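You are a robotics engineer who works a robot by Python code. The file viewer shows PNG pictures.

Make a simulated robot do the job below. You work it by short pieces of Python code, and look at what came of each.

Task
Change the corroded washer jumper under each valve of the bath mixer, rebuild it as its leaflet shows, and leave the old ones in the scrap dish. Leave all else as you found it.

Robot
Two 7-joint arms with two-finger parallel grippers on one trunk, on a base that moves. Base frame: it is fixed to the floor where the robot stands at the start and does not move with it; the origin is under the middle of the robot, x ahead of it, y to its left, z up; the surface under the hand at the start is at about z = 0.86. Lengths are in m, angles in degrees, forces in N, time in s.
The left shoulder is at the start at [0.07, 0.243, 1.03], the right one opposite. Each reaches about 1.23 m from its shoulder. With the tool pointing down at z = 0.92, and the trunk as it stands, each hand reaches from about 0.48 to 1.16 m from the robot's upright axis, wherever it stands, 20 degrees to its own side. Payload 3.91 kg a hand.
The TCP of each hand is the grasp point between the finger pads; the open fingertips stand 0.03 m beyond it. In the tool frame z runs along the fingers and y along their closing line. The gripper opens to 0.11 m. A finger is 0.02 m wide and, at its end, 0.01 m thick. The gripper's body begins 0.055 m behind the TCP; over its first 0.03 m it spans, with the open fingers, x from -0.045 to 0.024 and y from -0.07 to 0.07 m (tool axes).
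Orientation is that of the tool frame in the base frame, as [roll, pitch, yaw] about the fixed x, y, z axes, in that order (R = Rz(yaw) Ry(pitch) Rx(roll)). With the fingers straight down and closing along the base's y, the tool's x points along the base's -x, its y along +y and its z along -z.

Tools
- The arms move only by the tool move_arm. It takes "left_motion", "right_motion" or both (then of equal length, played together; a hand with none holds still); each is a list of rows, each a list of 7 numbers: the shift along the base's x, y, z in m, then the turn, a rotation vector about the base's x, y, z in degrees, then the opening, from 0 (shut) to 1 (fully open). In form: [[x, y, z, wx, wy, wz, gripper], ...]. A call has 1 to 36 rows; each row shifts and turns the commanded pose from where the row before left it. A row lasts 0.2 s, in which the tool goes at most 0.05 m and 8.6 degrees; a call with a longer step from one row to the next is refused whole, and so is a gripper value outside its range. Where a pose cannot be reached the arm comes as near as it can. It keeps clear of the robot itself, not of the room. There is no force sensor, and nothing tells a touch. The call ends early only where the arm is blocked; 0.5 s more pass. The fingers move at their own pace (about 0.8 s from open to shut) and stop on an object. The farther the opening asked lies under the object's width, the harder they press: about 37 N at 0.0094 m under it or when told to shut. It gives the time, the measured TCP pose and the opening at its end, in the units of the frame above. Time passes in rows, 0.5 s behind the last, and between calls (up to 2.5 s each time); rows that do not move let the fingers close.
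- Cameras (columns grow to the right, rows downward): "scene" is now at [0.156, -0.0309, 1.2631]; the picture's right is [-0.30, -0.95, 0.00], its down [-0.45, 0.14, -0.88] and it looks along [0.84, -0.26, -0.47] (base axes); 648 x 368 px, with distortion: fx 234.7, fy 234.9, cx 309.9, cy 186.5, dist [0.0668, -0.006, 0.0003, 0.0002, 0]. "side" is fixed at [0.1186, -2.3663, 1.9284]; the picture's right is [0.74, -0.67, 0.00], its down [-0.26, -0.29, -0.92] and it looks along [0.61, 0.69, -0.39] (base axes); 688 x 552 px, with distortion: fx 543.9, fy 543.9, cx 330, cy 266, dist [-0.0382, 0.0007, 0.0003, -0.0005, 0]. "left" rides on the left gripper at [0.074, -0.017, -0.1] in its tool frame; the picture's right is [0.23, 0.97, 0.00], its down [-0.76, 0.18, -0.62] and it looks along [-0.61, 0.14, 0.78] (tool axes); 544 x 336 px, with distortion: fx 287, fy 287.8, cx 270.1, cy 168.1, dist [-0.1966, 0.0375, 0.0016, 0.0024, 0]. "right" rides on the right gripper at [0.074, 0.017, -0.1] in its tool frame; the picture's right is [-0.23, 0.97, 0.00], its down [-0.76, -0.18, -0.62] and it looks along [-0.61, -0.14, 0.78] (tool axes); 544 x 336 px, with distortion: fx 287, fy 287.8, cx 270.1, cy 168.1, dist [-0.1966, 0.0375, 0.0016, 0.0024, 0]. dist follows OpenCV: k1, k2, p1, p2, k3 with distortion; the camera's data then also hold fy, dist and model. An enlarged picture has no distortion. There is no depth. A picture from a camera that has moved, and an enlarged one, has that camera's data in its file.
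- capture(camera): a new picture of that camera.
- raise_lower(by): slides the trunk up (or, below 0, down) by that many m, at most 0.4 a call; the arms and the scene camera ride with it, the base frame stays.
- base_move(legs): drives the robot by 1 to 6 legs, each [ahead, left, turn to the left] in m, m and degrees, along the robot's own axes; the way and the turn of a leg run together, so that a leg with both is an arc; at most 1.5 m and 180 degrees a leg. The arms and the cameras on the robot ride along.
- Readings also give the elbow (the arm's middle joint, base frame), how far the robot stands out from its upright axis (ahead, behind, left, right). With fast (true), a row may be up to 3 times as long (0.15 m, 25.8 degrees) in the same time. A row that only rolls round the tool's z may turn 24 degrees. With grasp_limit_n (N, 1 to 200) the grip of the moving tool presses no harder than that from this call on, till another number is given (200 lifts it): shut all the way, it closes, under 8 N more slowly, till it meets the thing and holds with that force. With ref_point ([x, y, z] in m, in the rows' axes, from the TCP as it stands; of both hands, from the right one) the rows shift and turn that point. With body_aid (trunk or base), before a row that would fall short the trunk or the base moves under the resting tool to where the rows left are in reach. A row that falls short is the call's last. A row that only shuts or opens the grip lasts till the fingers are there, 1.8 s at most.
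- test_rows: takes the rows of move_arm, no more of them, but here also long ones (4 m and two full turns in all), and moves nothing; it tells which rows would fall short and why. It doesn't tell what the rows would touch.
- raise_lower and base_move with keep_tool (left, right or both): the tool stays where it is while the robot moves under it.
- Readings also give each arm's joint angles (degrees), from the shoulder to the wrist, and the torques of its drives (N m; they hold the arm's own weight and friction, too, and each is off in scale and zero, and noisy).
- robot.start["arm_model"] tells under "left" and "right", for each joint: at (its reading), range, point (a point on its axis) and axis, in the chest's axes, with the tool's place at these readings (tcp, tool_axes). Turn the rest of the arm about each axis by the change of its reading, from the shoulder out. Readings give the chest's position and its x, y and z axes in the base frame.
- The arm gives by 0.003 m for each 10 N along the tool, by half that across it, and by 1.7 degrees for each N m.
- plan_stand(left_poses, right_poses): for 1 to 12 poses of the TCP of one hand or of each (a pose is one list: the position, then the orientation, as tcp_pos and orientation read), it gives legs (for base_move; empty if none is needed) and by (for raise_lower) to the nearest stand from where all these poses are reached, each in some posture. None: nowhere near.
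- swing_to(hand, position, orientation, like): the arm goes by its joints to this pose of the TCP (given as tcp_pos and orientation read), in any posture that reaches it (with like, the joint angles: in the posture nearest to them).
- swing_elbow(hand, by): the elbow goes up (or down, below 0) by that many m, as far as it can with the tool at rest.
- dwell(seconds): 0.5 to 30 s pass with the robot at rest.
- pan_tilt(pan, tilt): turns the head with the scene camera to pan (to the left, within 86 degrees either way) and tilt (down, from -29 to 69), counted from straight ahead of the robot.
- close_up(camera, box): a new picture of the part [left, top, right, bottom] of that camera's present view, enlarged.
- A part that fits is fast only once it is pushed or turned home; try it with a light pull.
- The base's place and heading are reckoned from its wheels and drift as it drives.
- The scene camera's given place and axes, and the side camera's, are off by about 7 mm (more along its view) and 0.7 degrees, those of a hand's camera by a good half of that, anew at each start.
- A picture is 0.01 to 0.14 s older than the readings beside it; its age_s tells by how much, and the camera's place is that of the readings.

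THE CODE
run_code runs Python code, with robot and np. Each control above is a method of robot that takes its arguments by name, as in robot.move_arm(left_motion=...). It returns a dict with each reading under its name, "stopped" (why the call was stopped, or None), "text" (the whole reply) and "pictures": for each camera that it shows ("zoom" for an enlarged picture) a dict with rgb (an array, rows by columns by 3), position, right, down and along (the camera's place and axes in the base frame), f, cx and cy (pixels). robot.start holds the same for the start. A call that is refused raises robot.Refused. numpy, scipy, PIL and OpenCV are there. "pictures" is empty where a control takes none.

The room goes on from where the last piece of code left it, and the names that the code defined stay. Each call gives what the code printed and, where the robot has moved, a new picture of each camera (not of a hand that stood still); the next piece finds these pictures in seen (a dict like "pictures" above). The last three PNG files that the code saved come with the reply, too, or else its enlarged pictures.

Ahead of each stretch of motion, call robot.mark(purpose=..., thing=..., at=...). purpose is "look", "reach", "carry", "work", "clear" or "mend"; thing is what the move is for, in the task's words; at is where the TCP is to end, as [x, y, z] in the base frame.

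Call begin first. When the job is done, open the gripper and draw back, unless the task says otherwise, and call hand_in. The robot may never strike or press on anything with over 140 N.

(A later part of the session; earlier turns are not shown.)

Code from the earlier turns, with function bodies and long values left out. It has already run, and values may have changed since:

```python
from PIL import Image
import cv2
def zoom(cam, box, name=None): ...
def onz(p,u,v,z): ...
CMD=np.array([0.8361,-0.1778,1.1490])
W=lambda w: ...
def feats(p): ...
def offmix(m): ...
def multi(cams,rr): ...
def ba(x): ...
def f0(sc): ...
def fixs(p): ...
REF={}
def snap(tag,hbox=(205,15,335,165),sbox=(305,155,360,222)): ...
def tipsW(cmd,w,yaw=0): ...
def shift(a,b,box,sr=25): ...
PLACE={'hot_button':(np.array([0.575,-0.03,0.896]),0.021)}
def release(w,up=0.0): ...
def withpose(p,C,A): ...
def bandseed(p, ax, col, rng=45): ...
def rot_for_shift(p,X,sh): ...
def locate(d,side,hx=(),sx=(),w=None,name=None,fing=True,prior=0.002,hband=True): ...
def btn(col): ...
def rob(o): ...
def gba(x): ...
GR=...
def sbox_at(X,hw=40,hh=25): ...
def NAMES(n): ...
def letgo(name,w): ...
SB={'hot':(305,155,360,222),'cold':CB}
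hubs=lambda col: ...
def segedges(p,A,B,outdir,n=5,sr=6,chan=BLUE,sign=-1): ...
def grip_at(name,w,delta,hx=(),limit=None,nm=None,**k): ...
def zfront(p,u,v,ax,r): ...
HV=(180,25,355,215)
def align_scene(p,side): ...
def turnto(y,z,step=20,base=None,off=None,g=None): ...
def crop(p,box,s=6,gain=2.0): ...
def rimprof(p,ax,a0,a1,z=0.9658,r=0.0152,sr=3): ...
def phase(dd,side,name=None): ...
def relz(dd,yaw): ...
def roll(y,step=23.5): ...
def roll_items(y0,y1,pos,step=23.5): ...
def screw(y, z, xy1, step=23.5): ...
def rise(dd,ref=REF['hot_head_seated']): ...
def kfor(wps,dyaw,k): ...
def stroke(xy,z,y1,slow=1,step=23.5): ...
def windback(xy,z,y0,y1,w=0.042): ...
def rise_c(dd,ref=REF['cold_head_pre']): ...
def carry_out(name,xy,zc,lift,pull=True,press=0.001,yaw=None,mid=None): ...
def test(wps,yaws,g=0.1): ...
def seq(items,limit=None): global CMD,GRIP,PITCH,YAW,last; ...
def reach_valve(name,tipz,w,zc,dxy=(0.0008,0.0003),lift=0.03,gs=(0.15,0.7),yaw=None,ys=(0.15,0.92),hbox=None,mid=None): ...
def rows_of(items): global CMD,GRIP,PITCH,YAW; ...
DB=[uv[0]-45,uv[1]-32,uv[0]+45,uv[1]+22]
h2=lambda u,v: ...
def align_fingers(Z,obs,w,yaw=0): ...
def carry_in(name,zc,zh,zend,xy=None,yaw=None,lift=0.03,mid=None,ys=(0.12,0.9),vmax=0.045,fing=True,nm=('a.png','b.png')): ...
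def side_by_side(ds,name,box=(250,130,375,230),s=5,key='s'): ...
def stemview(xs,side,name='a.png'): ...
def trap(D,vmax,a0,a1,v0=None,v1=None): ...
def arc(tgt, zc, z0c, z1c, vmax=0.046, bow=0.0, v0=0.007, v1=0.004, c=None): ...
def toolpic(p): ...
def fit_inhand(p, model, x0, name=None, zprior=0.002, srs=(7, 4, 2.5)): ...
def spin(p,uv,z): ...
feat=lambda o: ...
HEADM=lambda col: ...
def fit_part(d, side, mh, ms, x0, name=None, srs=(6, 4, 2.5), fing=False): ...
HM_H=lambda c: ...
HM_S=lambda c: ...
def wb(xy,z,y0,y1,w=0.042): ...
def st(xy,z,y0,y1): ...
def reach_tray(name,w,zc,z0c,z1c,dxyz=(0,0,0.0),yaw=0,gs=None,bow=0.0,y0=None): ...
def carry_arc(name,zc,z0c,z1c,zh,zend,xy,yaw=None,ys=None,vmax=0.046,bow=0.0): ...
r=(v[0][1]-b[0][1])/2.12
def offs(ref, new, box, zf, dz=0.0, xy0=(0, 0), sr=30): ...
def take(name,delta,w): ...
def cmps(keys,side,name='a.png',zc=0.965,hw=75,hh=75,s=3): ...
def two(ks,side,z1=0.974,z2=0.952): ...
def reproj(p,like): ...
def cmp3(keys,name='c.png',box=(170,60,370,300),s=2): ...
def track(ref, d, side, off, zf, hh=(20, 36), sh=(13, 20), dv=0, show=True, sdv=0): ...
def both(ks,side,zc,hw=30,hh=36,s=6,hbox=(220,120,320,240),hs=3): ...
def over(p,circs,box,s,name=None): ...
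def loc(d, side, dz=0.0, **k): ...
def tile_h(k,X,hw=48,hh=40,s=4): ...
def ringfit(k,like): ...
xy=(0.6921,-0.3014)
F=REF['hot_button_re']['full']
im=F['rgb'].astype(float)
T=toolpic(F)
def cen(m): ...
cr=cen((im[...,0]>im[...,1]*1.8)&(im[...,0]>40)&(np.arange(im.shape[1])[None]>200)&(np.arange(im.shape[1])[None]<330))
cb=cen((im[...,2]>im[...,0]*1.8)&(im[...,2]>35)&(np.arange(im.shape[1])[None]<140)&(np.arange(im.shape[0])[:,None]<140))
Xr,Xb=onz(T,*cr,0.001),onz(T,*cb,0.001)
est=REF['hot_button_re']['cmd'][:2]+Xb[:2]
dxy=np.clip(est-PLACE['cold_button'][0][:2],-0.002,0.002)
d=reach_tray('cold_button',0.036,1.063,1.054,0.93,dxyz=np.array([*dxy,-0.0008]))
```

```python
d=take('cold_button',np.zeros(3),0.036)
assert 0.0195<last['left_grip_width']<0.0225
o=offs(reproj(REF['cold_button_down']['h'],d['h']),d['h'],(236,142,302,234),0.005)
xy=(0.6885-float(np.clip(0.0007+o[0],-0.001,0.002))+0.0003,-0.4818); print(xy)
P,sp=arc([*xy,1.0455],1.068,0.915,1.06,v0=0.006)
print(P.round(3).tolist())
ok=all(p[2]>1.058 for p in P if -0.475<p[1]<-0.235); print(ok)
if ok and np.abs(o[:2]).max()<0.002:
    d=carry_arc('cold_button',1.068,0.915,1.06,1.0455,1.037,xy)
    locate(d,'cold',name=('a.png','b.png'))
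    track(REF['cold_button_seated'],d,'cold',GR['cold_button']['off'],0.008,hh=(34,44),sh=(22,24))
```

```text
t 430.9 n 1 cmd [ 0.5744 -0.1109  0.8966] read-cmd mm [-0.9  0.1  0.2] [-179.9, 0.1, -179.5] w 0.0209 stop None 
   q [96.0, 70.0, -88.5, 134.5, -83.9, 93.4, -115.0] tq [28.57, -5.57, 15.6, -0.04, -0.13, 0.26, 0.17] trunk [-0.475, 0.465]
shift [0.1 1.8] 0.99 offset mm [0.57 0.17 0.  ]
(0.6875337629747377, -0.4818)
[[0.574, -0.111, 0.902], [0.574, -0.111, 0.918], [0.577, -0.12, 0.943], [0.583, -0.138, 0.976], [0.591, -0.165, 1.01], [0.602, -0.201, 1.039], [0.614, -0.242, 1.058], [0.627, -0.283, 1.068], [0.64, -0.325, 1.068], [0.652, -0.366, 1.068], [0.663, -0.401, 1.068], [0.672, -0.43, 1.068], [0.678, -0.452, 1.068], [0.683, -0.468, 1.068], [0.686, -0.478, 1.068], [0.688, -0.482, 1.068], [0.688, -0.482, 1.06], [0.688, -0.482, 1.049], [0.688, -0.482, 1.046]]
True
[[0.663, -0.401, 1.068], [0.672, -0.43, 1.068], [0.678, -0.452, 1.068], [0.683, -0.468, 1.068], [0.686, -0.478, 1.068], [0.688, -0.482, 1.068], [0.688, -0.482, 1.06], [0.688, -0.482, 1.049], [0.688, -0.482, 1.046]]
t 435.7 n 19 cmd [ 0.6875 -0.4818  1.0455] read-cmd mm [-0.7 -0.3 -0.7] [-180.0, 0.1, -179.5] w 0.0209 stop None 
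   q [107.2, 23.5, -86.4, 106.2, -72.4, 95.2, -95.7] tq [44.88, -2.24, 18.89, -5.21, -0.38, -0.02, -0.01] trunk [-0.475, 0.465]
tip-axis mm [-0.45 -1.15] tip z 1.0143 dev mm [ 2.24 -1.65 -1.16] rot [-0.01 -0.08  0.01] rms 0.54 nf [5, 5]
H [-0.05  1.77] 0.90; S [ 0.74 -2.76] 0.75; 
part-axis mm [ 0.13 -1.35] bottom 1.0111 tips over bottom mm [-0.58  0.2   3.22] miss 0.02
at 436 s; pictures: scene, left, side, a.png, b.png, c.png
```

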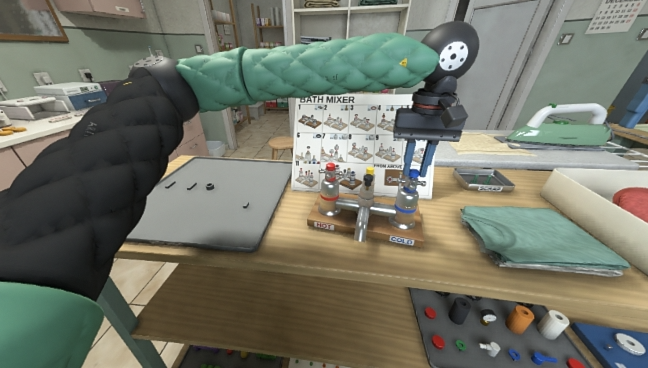

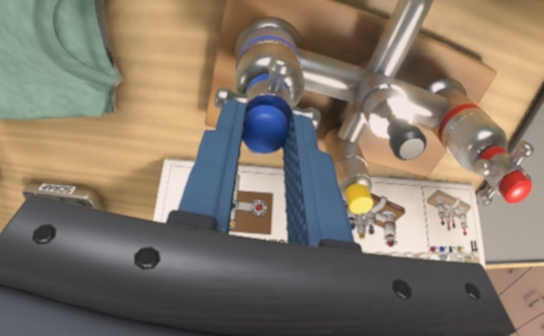

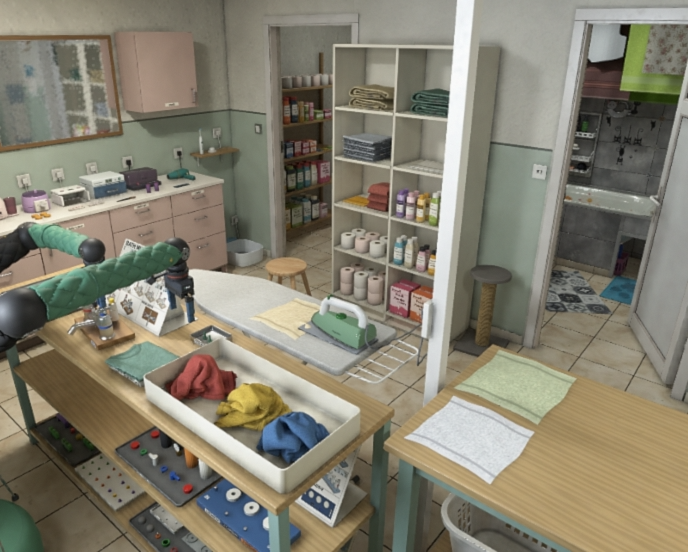

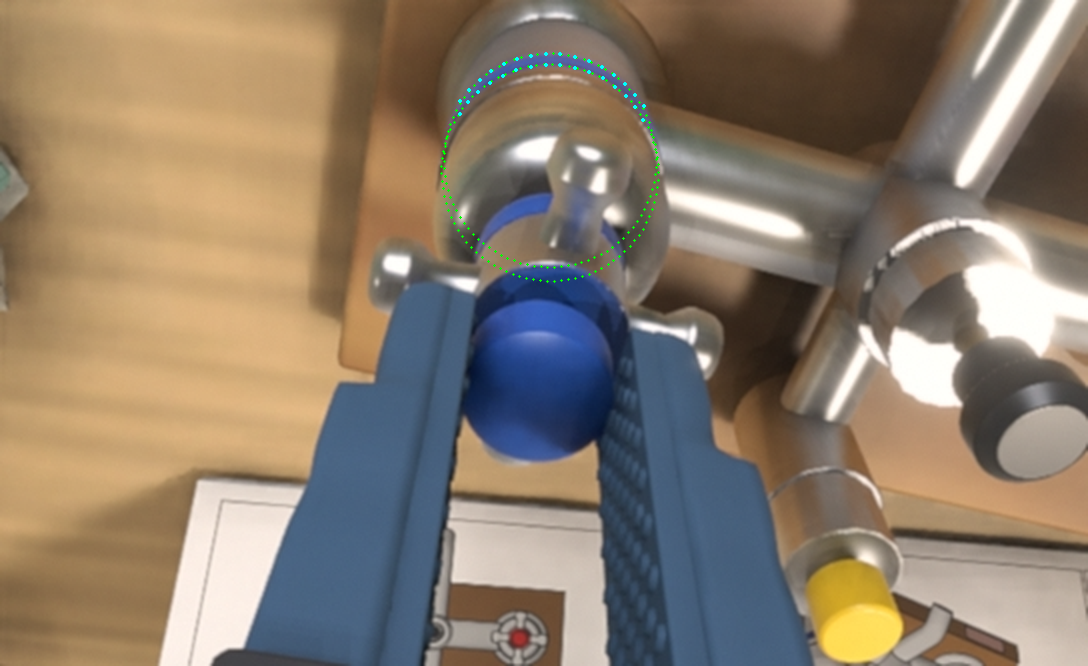

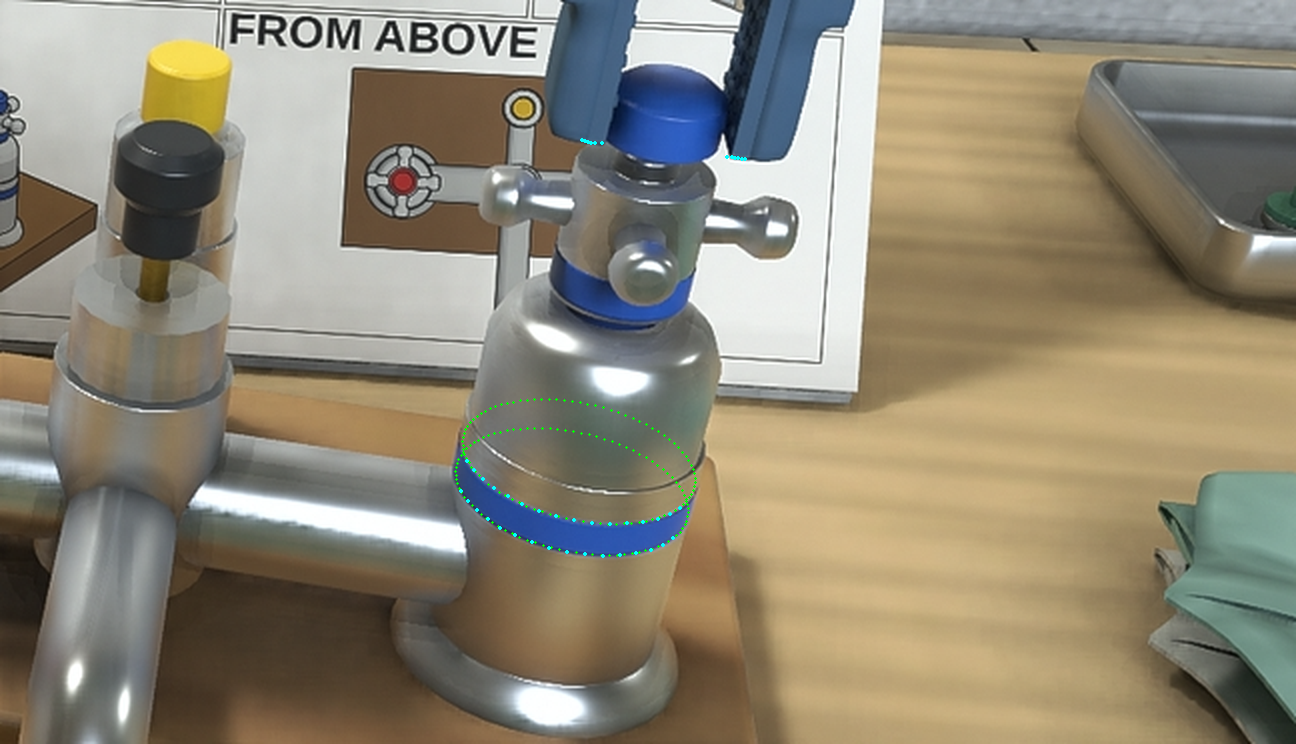

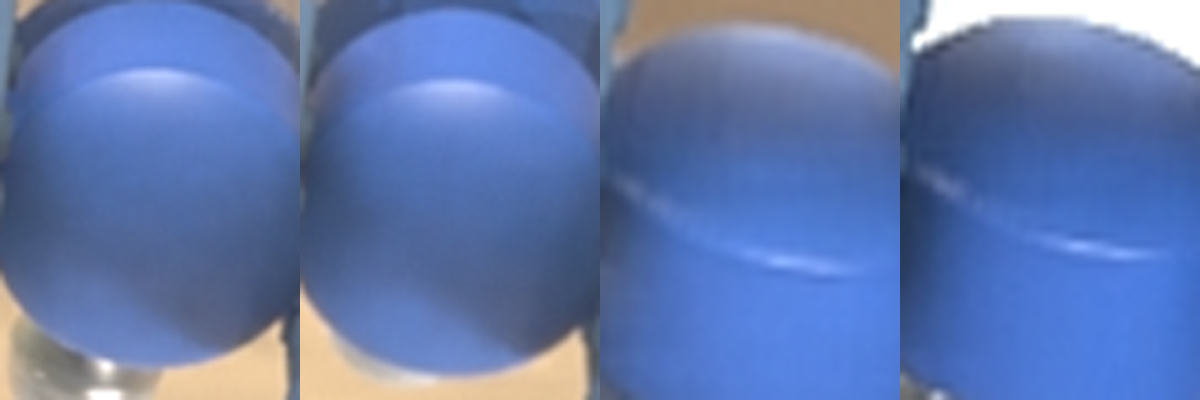

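```python
xy=(0.6875,-0.4808)
seq([{'P':[[*xy,z] for z in (1.0438,1.0422,1.0403,1.0385)]}])
d=snap('cold_button_h2',hbox=HV,sbox=SB['cold'])
locate(d,'cold')
track(REF['cold_button_seated'],d,'cold',GR['cold_button']['off'],0.008,hh=(34,44),sh=(22,24),show=False)
both(['cold_button_seated','cold_button_hover','cold_button_h2'],'cold',1.008,hw=36,hh=40,s=5,hbox=(210,120,330,250))
```

```text
t 436.9 n 4 cmd [ 0.6875 -0.4808  1.0385] read-cmd mm [-0.5  0.   1.5] [-180.0, 0.0, -179.5] w 0.0209 stop None 
   q [106.9, 23.7, -86.5, 106.6, -72.7, 95.0, -95.6] tq [44.76, -0.95, 19.63, -4.61, -0.47, 0.19, -0.13] trunk [-0.475, 0.465]
tip-axis mm [-0.97  0.31] tip z 1.0087 dev mm [ 1.75 -1.19  0.25] rot [-0.   -0.07  0.01] rms 0.52 nf [5, 5]
H [-0.29  1.68] 0.95; S [ 0.25 -0.98] 0.97; 
part-axis mm [0.18 0.11] bottom 1.0045 tips over bottom mm [-1.15  0.2   4.24] miss 0.04
at 437 s; pictures: scene, left, side, a.png
```

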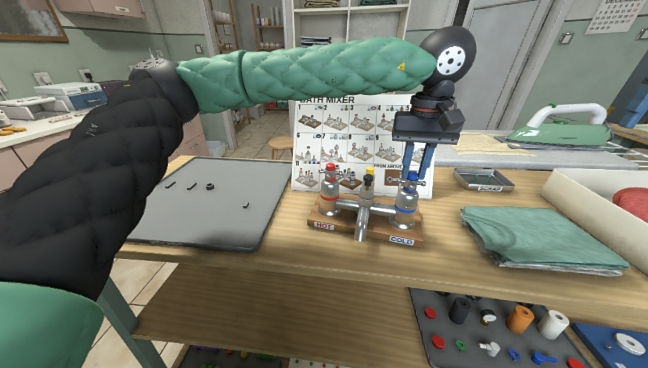

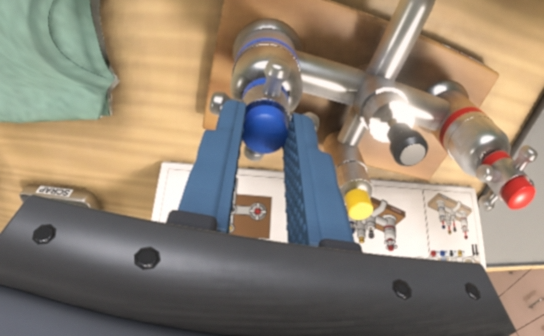

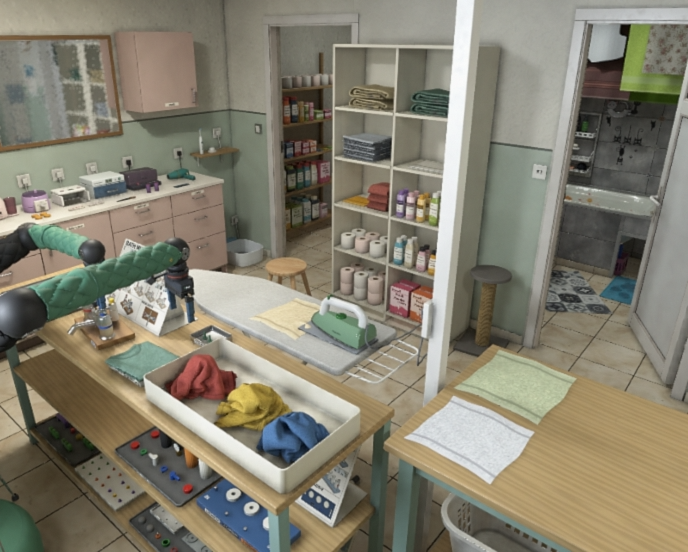

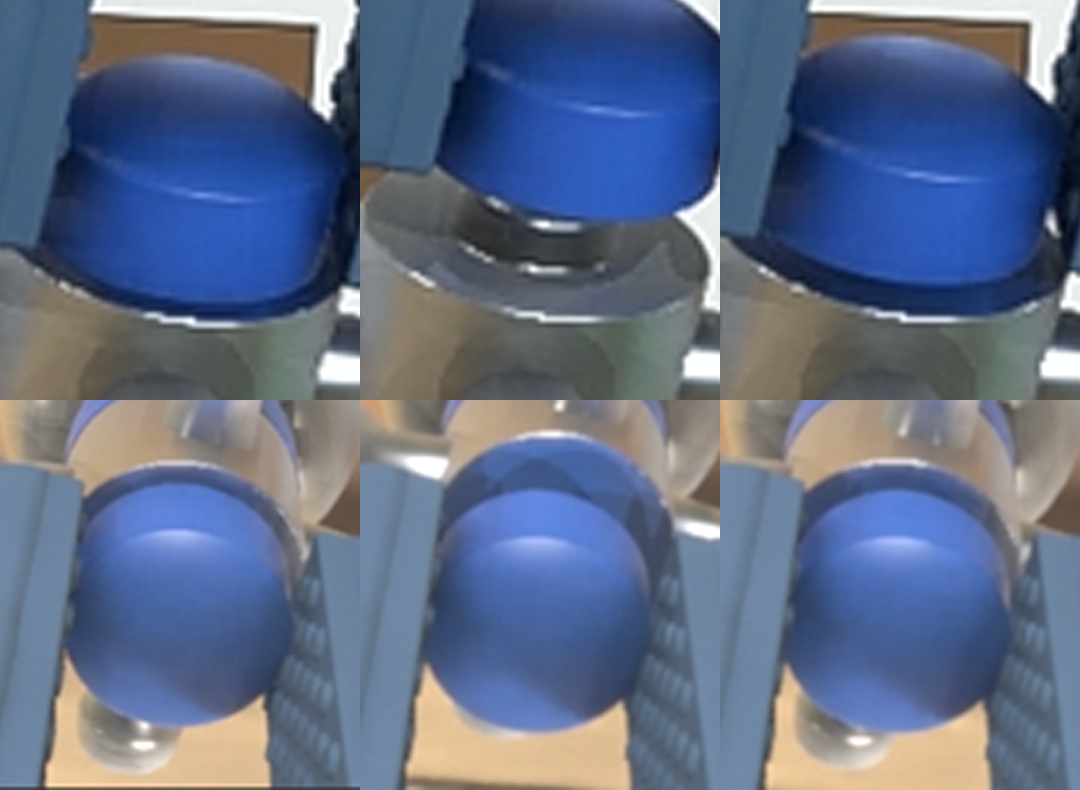

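```python
xy=(0.6875,-0.4810)
robot.mark(purpose='work',thing=NAMES('cold_button'),at=[*xy,1.0303])
seq([{'P':[[*xy,z] for z in (1.0357,1.0328,1.0303)]}])
d=snap('cold_button_press',hbox=HV,sbox=SB['cold'])
loc(d,'cold',0.0065)
track(REF['cold_button_seated'],d,'cold',GR['cold_button']['off'],0.008,hh=(34,44),sh=(22,24),show=False)
both(['cold_button_seated','cold_button_h2','cold_button_press'],'cold',1.008,hw=36,hh=40,s=5,hbox=(210,120,330,250))
```

```text
t 437.6 n 3 cmd [ 0.6875 -0.481   1.0303] read-cmd mm [-1.5 -0.1  7.5] [-179.8, 0.2, -179.5] w 0.0209 stop None 
   q [106.6, 23.7, -86.5, 106.7, -73.1, 94.8, -95.6] tq [37.4, 0.08, 9.94, -1.98, -0.44, 0.87, -0.01] trunk [-0.475, 0.465]
tip-axis mm [-1.   -0.19] tip z 1.0072 dev mm [ 1.72 -1.49  0.42] rot [-0.03 -0.08  0.02] rms 0.51 nf [5, 5]
   dev z mm 6.92
H [-0.14  1.74] 0.98; S [ 0.96 -1.1 ] 0.97; 
part-axis mm [-0.03 -0.49] bottom 1.0032 tips over bottom mm [-0.97  0.3   4.01] miss 0.16
at 438 s; pictures: scene, side, a.png
```

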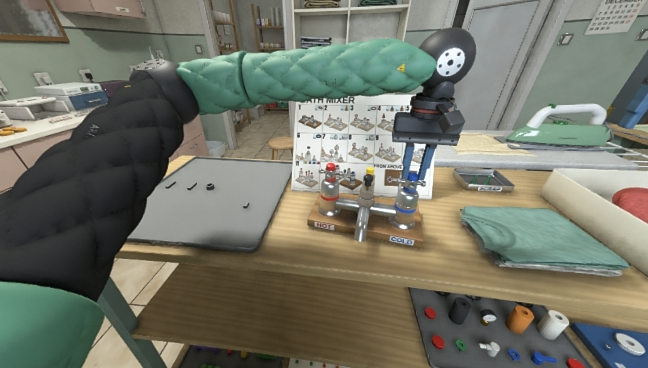

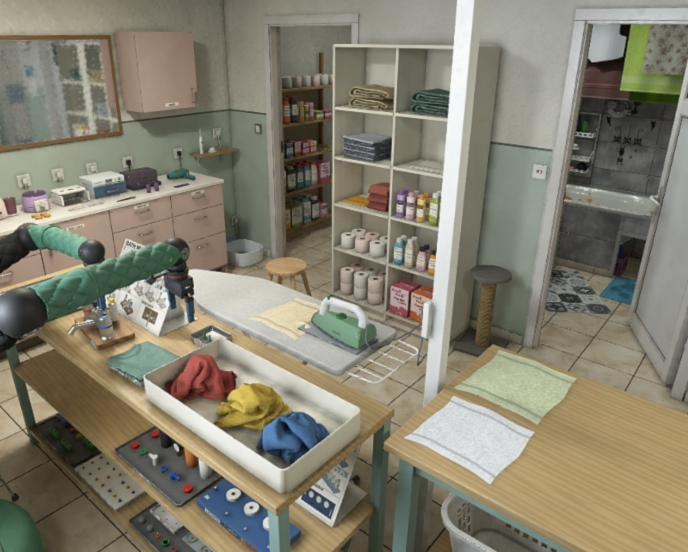

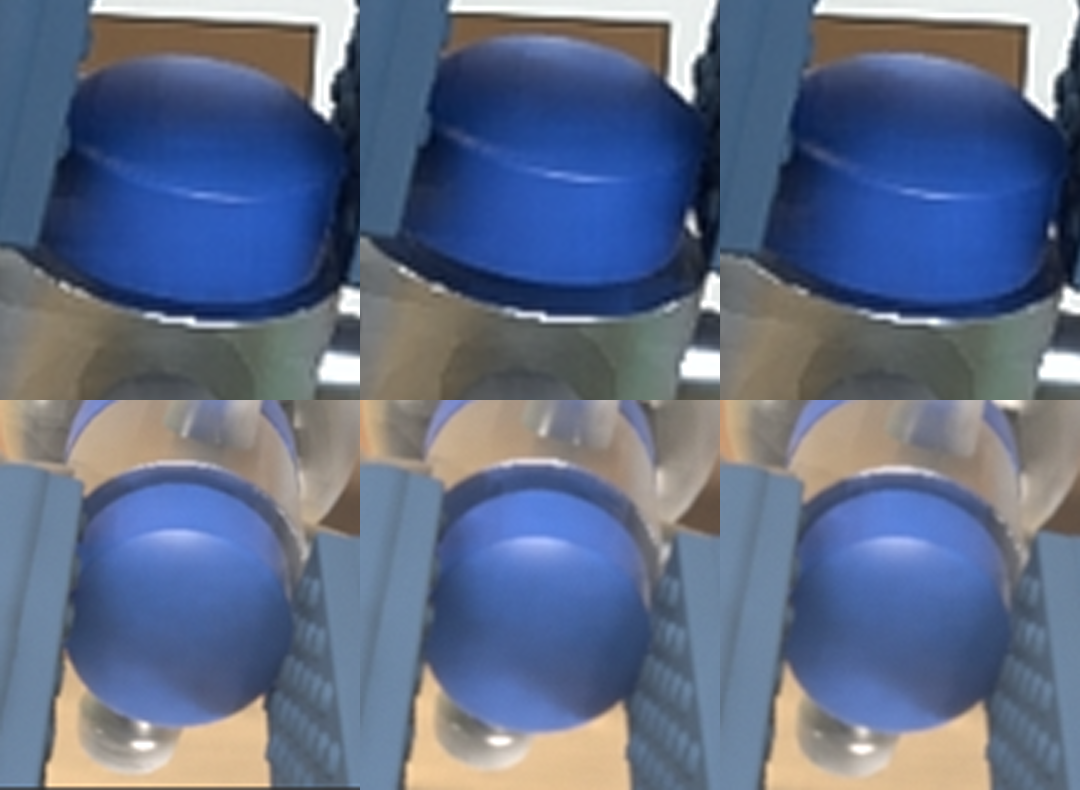

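```python
robot.mark(purpose='work',thing=NAMES('cold_button'),at=[*xy,1.0389])
seq([{'P':[[*xy,z] for z in (1.0342,1.0375,1.0389)]}])
d=snap('cold_button_pull',hbox=HV,sbox=SB['cold'])
loc(d,'cold',-0.001)
track(REF['cold_button_seated'],d,'cold',GR['cold_button']['off'],0.008,hh=(34,44),sh=(22,24),show=False)
both(['cold_button_seated','cold_button_press','cold_button_pull'],'cold',1.008,hw=36,hh=40,s=5,hbox=(210,120,330,250))
```

```text
t 438.4 n 3 cmd [ 0.6875 -0.481   1.0389] read-cmd mm [-1.3 -0.2 -1. ] [-180.0, -0.1, -179.5] w 0.0209 stop None 
   q [106.7, 23.6, -86.4, 106.6, -72.8, 95.1, -95.5] tq [46.08, -0.75, 17.42, -4.3, -0.62, -0.02, 0.2] trunk [-0.475, 0.465]
tip-axis mm [-1.29 -0.07] tip z 1.0076 dev mm [ 1.43 -1.37 -0.26] rot [-0.02 -0.06  0.01] rms 0.50 nf [5, 5]
   dev z mm -1.26
H [-0.18  1.82] 0.99; S [ 0.6  -1.15] 0.98; 
part-axis mm [-0.22 -0.31] bottom 1.0036 tips over bottom mm [-1.07  0.24  4.09] miss 0.10
at 438 s; pictures: scene, side, a.png
```

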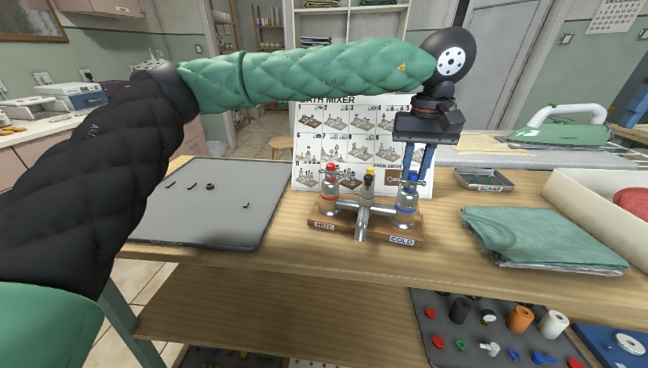

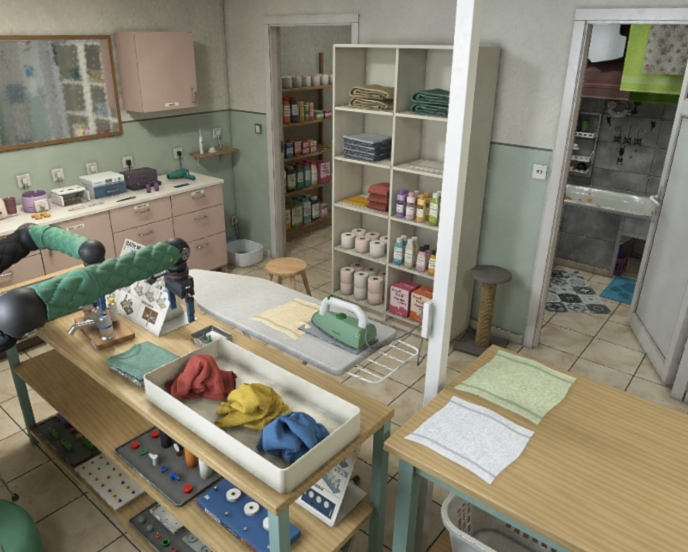

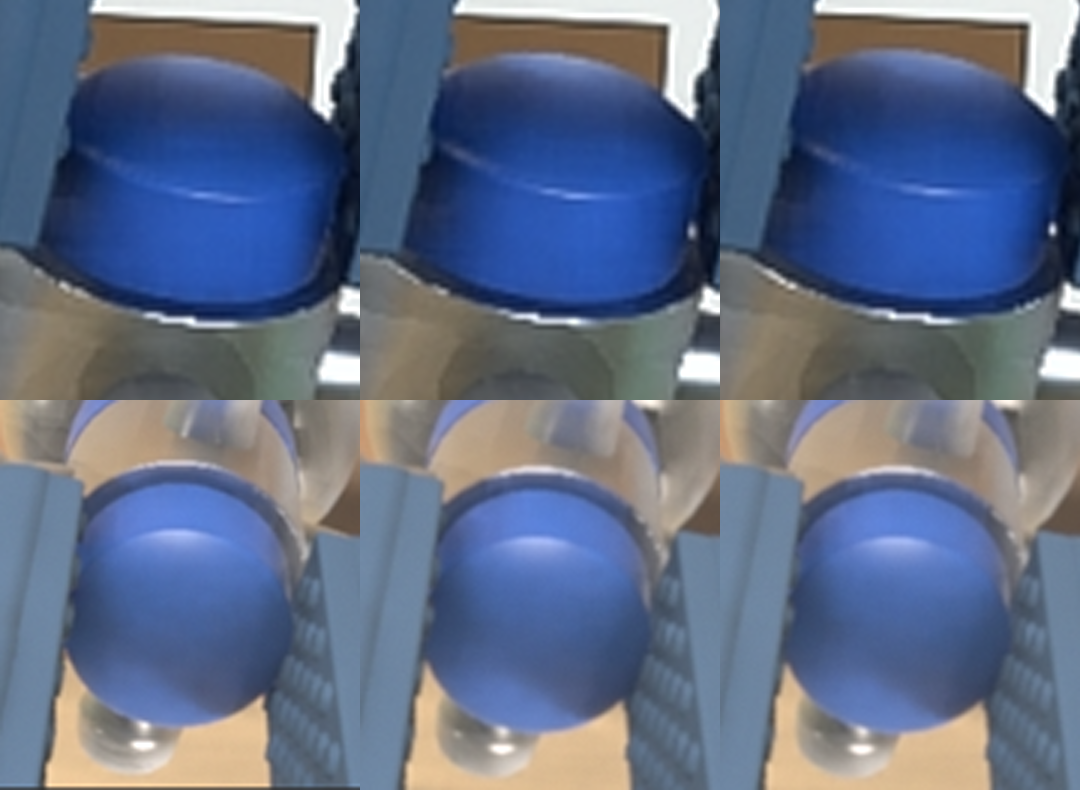

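```python
T_=[]
for i in range(8):
    r=robot.capture(camera='left'); T_.append(r['left_joint torques'])
T_=np.array(T_); print(T_[:,:4]); print(T_.mean(0).round(2),T_.std(0).round(2), r['left_tcp_pos'])
```

```text
Traceback (most recent call last):
  File "code219", line 3, in <module>
    r=robot.capture(camera='left'); T_.append(r['left_joint torques'])
                                              ~^^^^^^^^^^^^^^^^^^^^^^
KeyError: 'left_joint torques'
at 438 s; pictures: none, as the robot has not moved
```

```python
seq([{'P':[[*xy,1.0399]]}])
d=snap('cold_button_pull2',hbox=HV,sbox=SB['cold'])
loc(d,'cold',-0.0015)
track(REF['cold_button_seated'],d,'cold',GR['cold_button']['off'],0.008,hh=(34,44),sh=(22,24),show=False)
both(['cold_button_seated','cold_button_pull','cold_button_pull2'],'cold',1.008,hw=36,hh=40,s=5,hbox=(210,120,330,250))
```

```text
t 438.7 n 1 cmd [ 0.6875 -0.481   1.0399] read-cmd mm [-1.3 -0.1 -2. ] [-180.0, -0.1, -179.5] w 0.0209 stop None 
   q [106.7, 23.6, -86.4, 106.6, -72.8, 95.0, -95.5] tq [49.18, -0.02, 21.14, -5.94, -0.95, 0.45, -0.18] trunk [-0.475, 0.465]
tip-axis mm [-1.28 -0.03] tip z 1.0076 dev mm [ 1.44 -1.33 -0.76] rot [-0.01 -0.06  0.01] rms 0.49 nf [5, 5]
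   dev z mm -2.26
H [-0.17  1.83] 0.98; S [ 0.87 -1.18] 0.98; 
part-axis mm [-0.27 -0.31] bottom 1.0036 tips over bottom mm [-1.01  0.28  4.01] miss 0.14
at 439 s; pictures: scene, side, a.png
```

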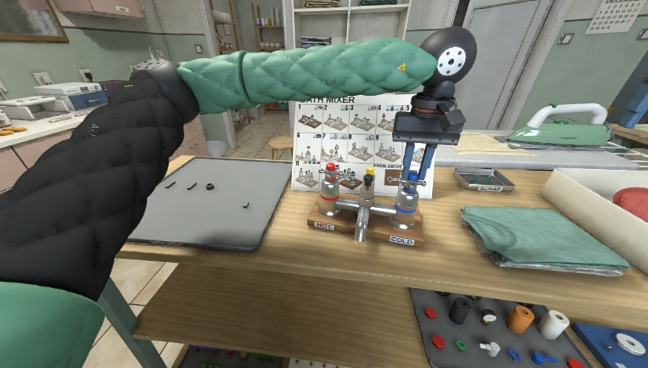

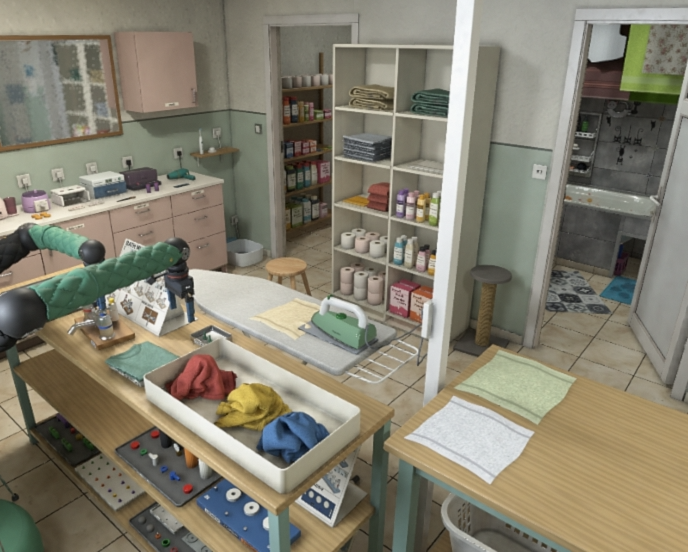

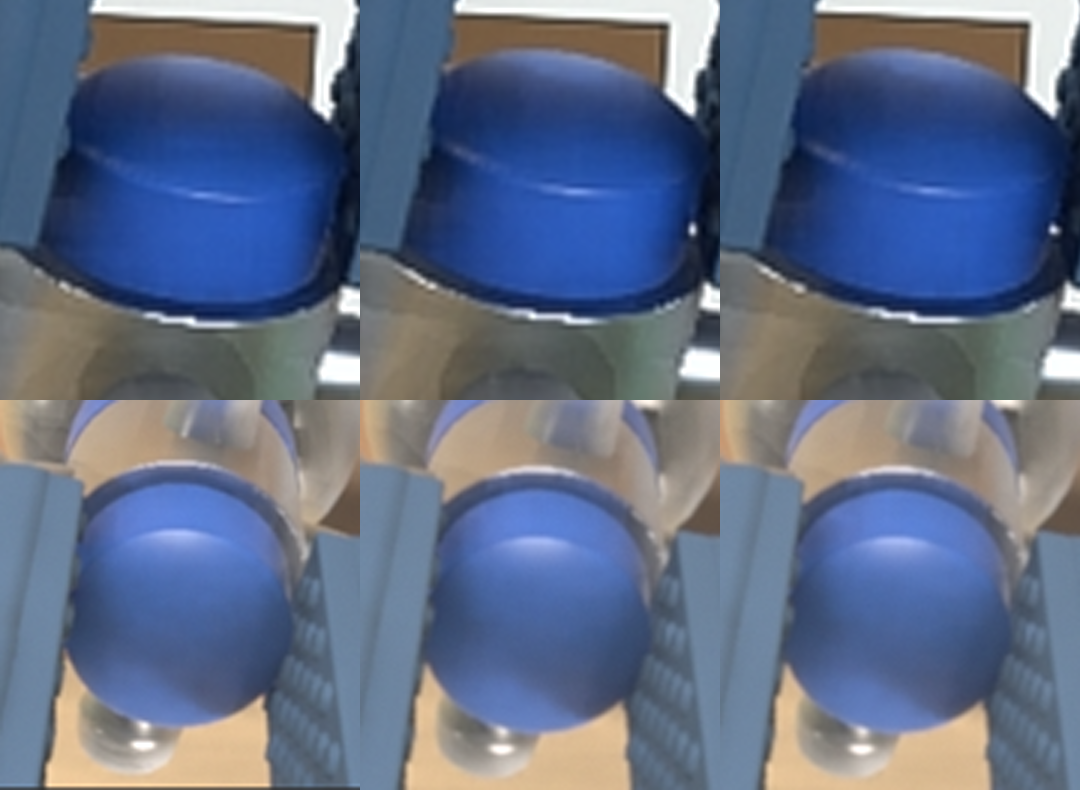

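```python
end=np.array([0.60,-0.36,1.15])
robot.mark(purpose='clear',thing=NAMES('cold_button'),at=list(end))
seq([{'P':[[*xy,1.0372]]},{'g':W(0.038)}])
assert last['left_grip_width']>0.035
c=CMD.copy(); zz=c[2]+trap(end[2]-c[2],0.022,0.008,0.004,v0=0.007,v1=0.002); n=len(zz)
i0=int(np.argmax(zz>1.056))+1; t=np.clip((np.arange(n)+1-i0)/(n-i0),0,1); S_=t*t*(3-2*t)
P=np.c_[c[0]+S_*(end[0]-c[0]),c[1]+S_*(end[1]-c[1]),zz]
print(P.round(3).tolist(), np.linalg.norm(np.diff(np.vstack([c,P]),axis=0),axis=1).max())
items=[{'P':P,'g':1.0,'gs':(0.3,1)}]
print(robot.test_rows(left_motion=rows_of(items))['text'][:300])
seq(items)
p=zoom('scene',[295,150,440,255],'a.png'); p=zoom('scene',list(DB),'b.png')
```

```text
t 439.4 n 2 cmd [ 0.6875 -0.481   1.0372] read-cmd mm [ 0.8  0.5 -0.1] [-179.9, -0.2, -179.5] w 0.0377 stop None 
   q [106.6, 23.7, -86.4, 106.6, -72.8, 95.1, -95.7] tq [45.76, -2.02, 19.28, -4.26, -0.28, 0.03, 0.31] trunk [-0.475, 0.465]
[[0.688, -0.481, 1.044], [0.688, -0.481, 1.059], [0.683, -0.474, 1.08], [0.67, -0.457, 1.101], [0.653, -0.433, 1.119], [0.634, -0.408, 1.132], [0.617, -0.384, 1.142], [0.605, -0.367, 1.148], [0.6, -0.36, 1.15]] 0.03457319890857095
every row is in reach
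t 441.5 n 9 cmd [ 0.6  -0.36  1.15] read-cmd mm [-1.1 -0.6  0.5] [179.7, 0.2, -179.5] w 0.1098 stop None 
   q [113.8, 36.3, -79.3, 116.8, -61.8, 102.5, -94.4] tq [39.39, -7.2, 15.88, -7.28, -0.08, 0.28, -0.07] trunk [-0.475, 0.465]
at 442 s; pictures: scene, left, side, a.png, b.png
```

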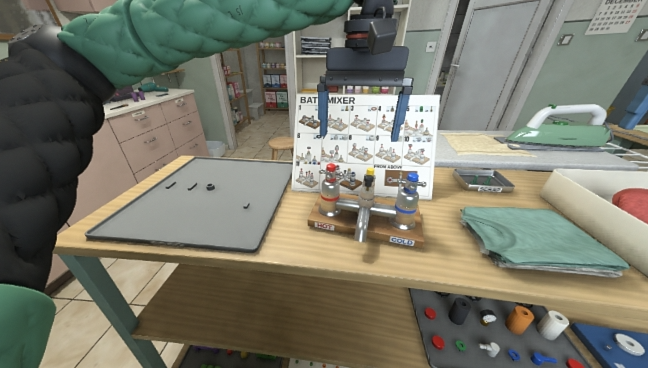

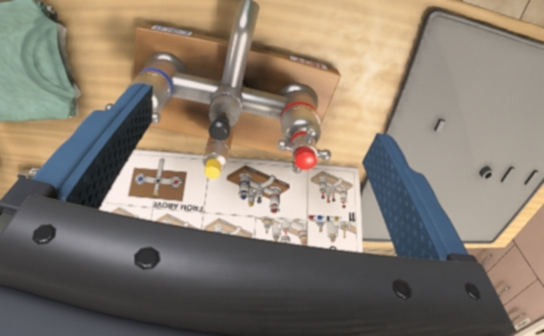

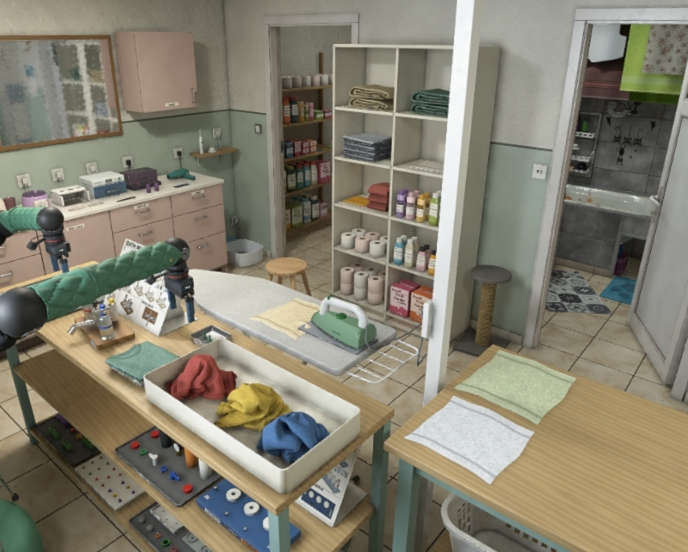

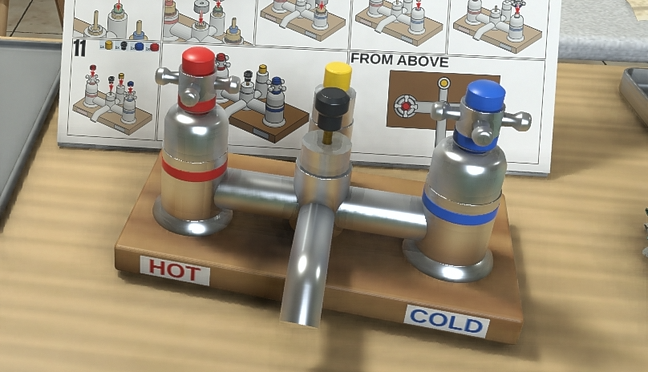

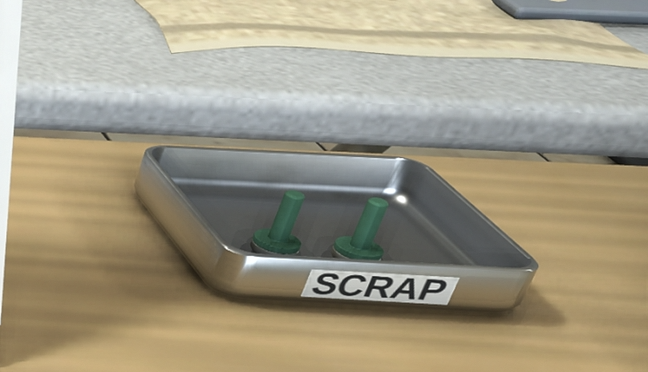

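```python
s0=robot.start['pictures']['side']['rgb']; s1=robot.capture(camera='side')['pictures']['side']['rgb']
df=np.abs(cv2.GaussianBlur(s0,(0,0),1.2).astype(float)-cv2.GaussianBlur(s1,(0,0),1.2)).max(2)
Image.fromarray(np.hstack([s0,s1,np.repeat(np.clip(df*4,0,255).astype(np.uint8)[...,None],3,2)])[150:]).save('c.png')
for side,nm in (('hot','a'),('cold','b')):
    snap(side+'_final',hbox=HV,sbox=SB[side])
a=np.hstack(cmps(['hot_button_seated','hot_final'],'hot',zc=0.975,hw=70,hh=110,s=2.5 and 3))
b=np.hstack(cmps(['cold_button_pre','cold_final'],'cold',zc=0.975,hw=70,hh=110,s=3))
Image.fromarray(np.hstack([a,b])).save('a.png')
p=zoom('scene',[80,150,290,260],'b.png')
```

```text
at 442 s; pictures: a.png, b.png
```

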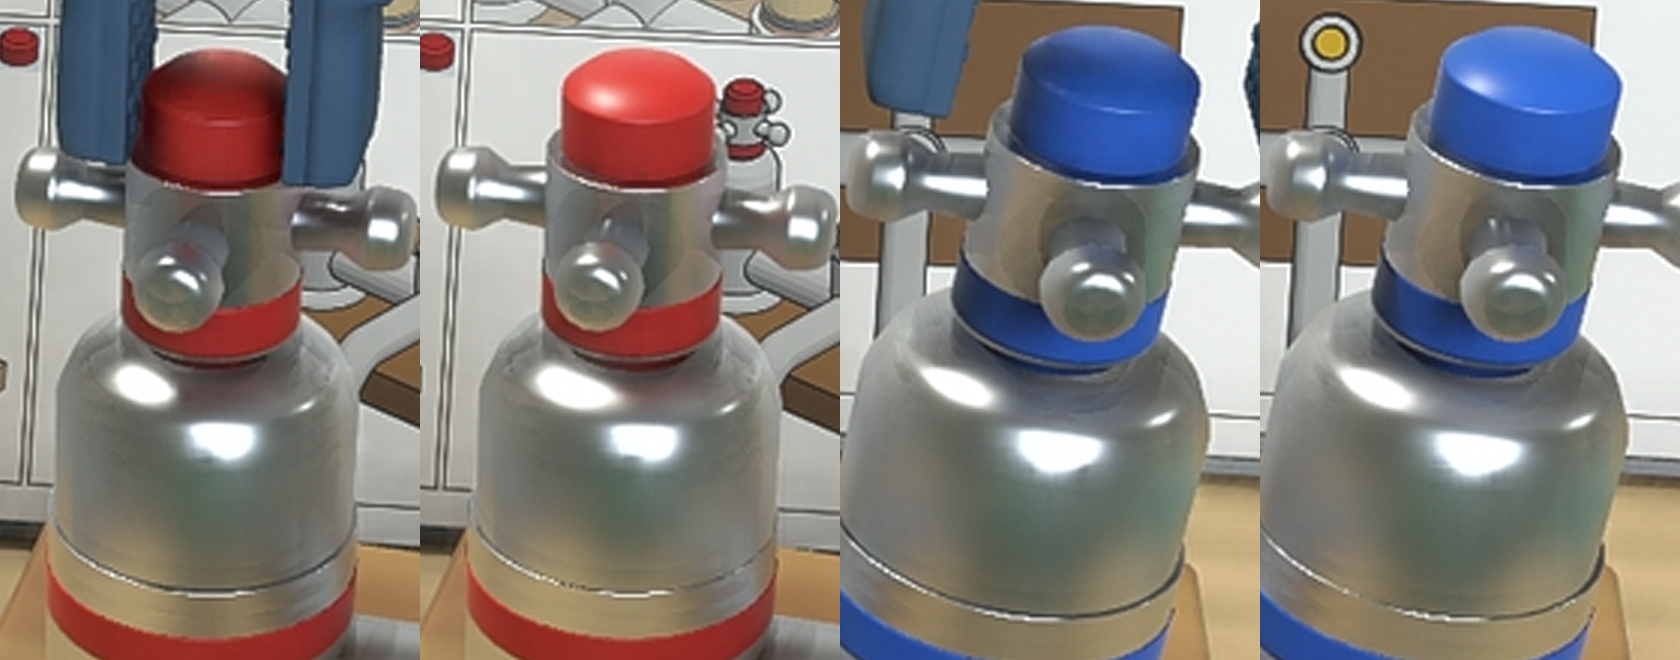

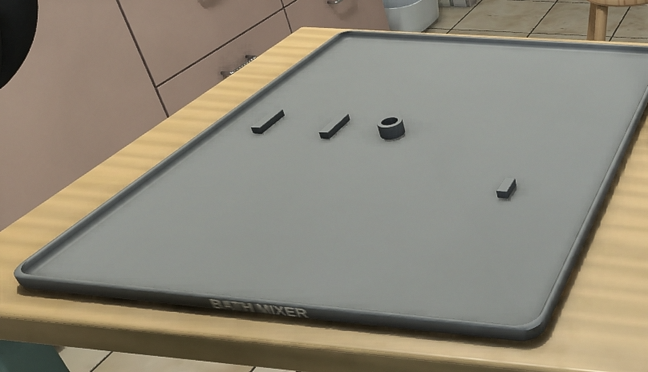

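```python
Image.fromarray(np.hstack([s0,s1,np.repeat(np.clip(df*4,0,255).astype(np.uint8)[...,None],3,2)])[150:]).save('room.png')
sc0=robot.start['pictures']['scene']['rgb']; Image.fromarray(cv2.resize(sc0,None,fx=2,fy=2,interpolation=cv2.INTER_CUBIC)).save('start_scene.png')
```

```text
at 442 s; pictures: start_scene.png
```

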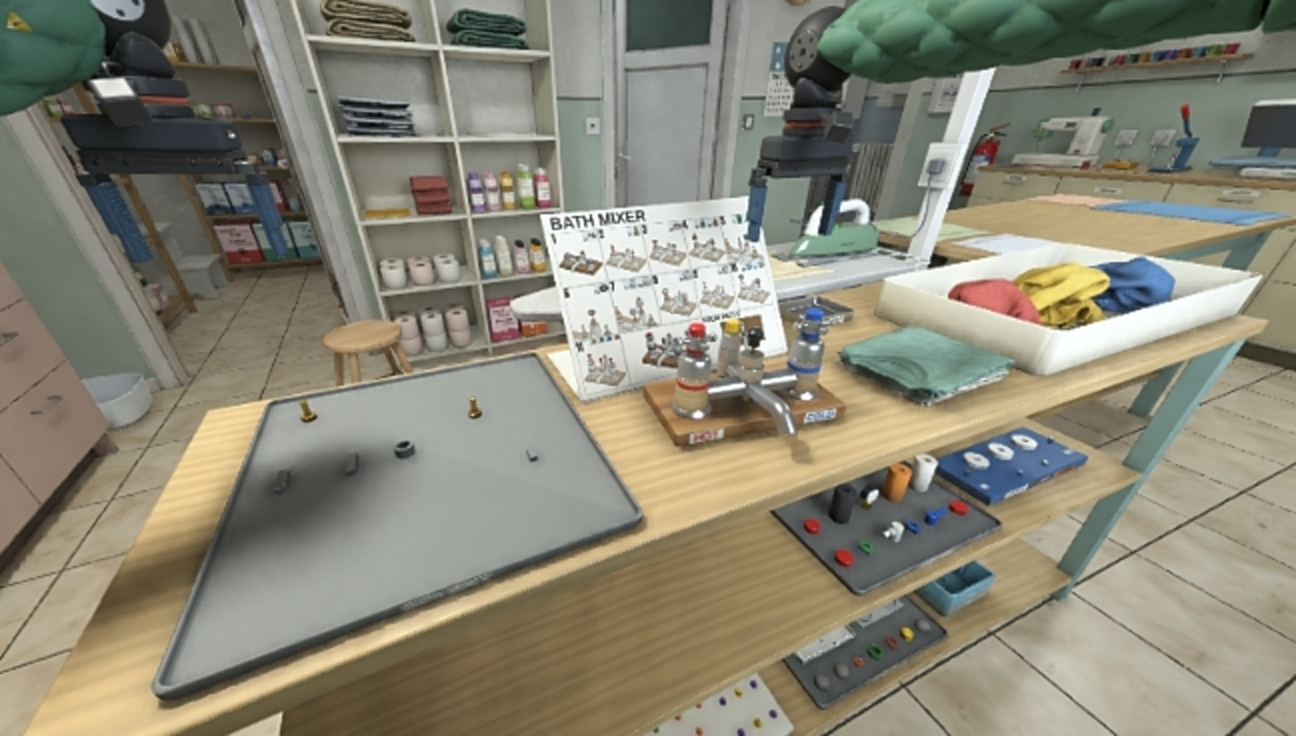

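```python
A=[q[215:552,0:440] for q in (s0,s1,np.repeat(np.clip(df*4,0,255).astype(np.uint8)[...,None],3,2))]
Image.fromarray(np.hstack(A)).save('c.png')
```

```text
at 442 s; pictures: c.png
```

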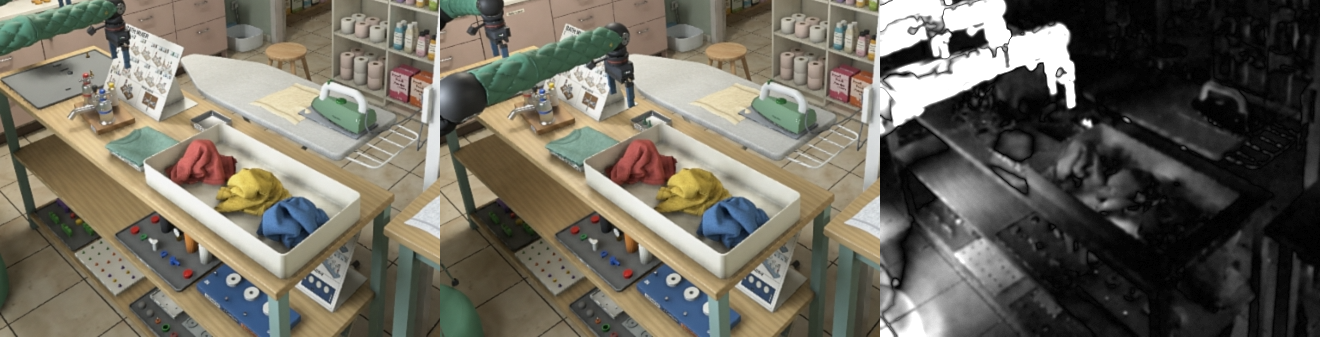

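Request:
hand_in()

```text
Handed in.
```

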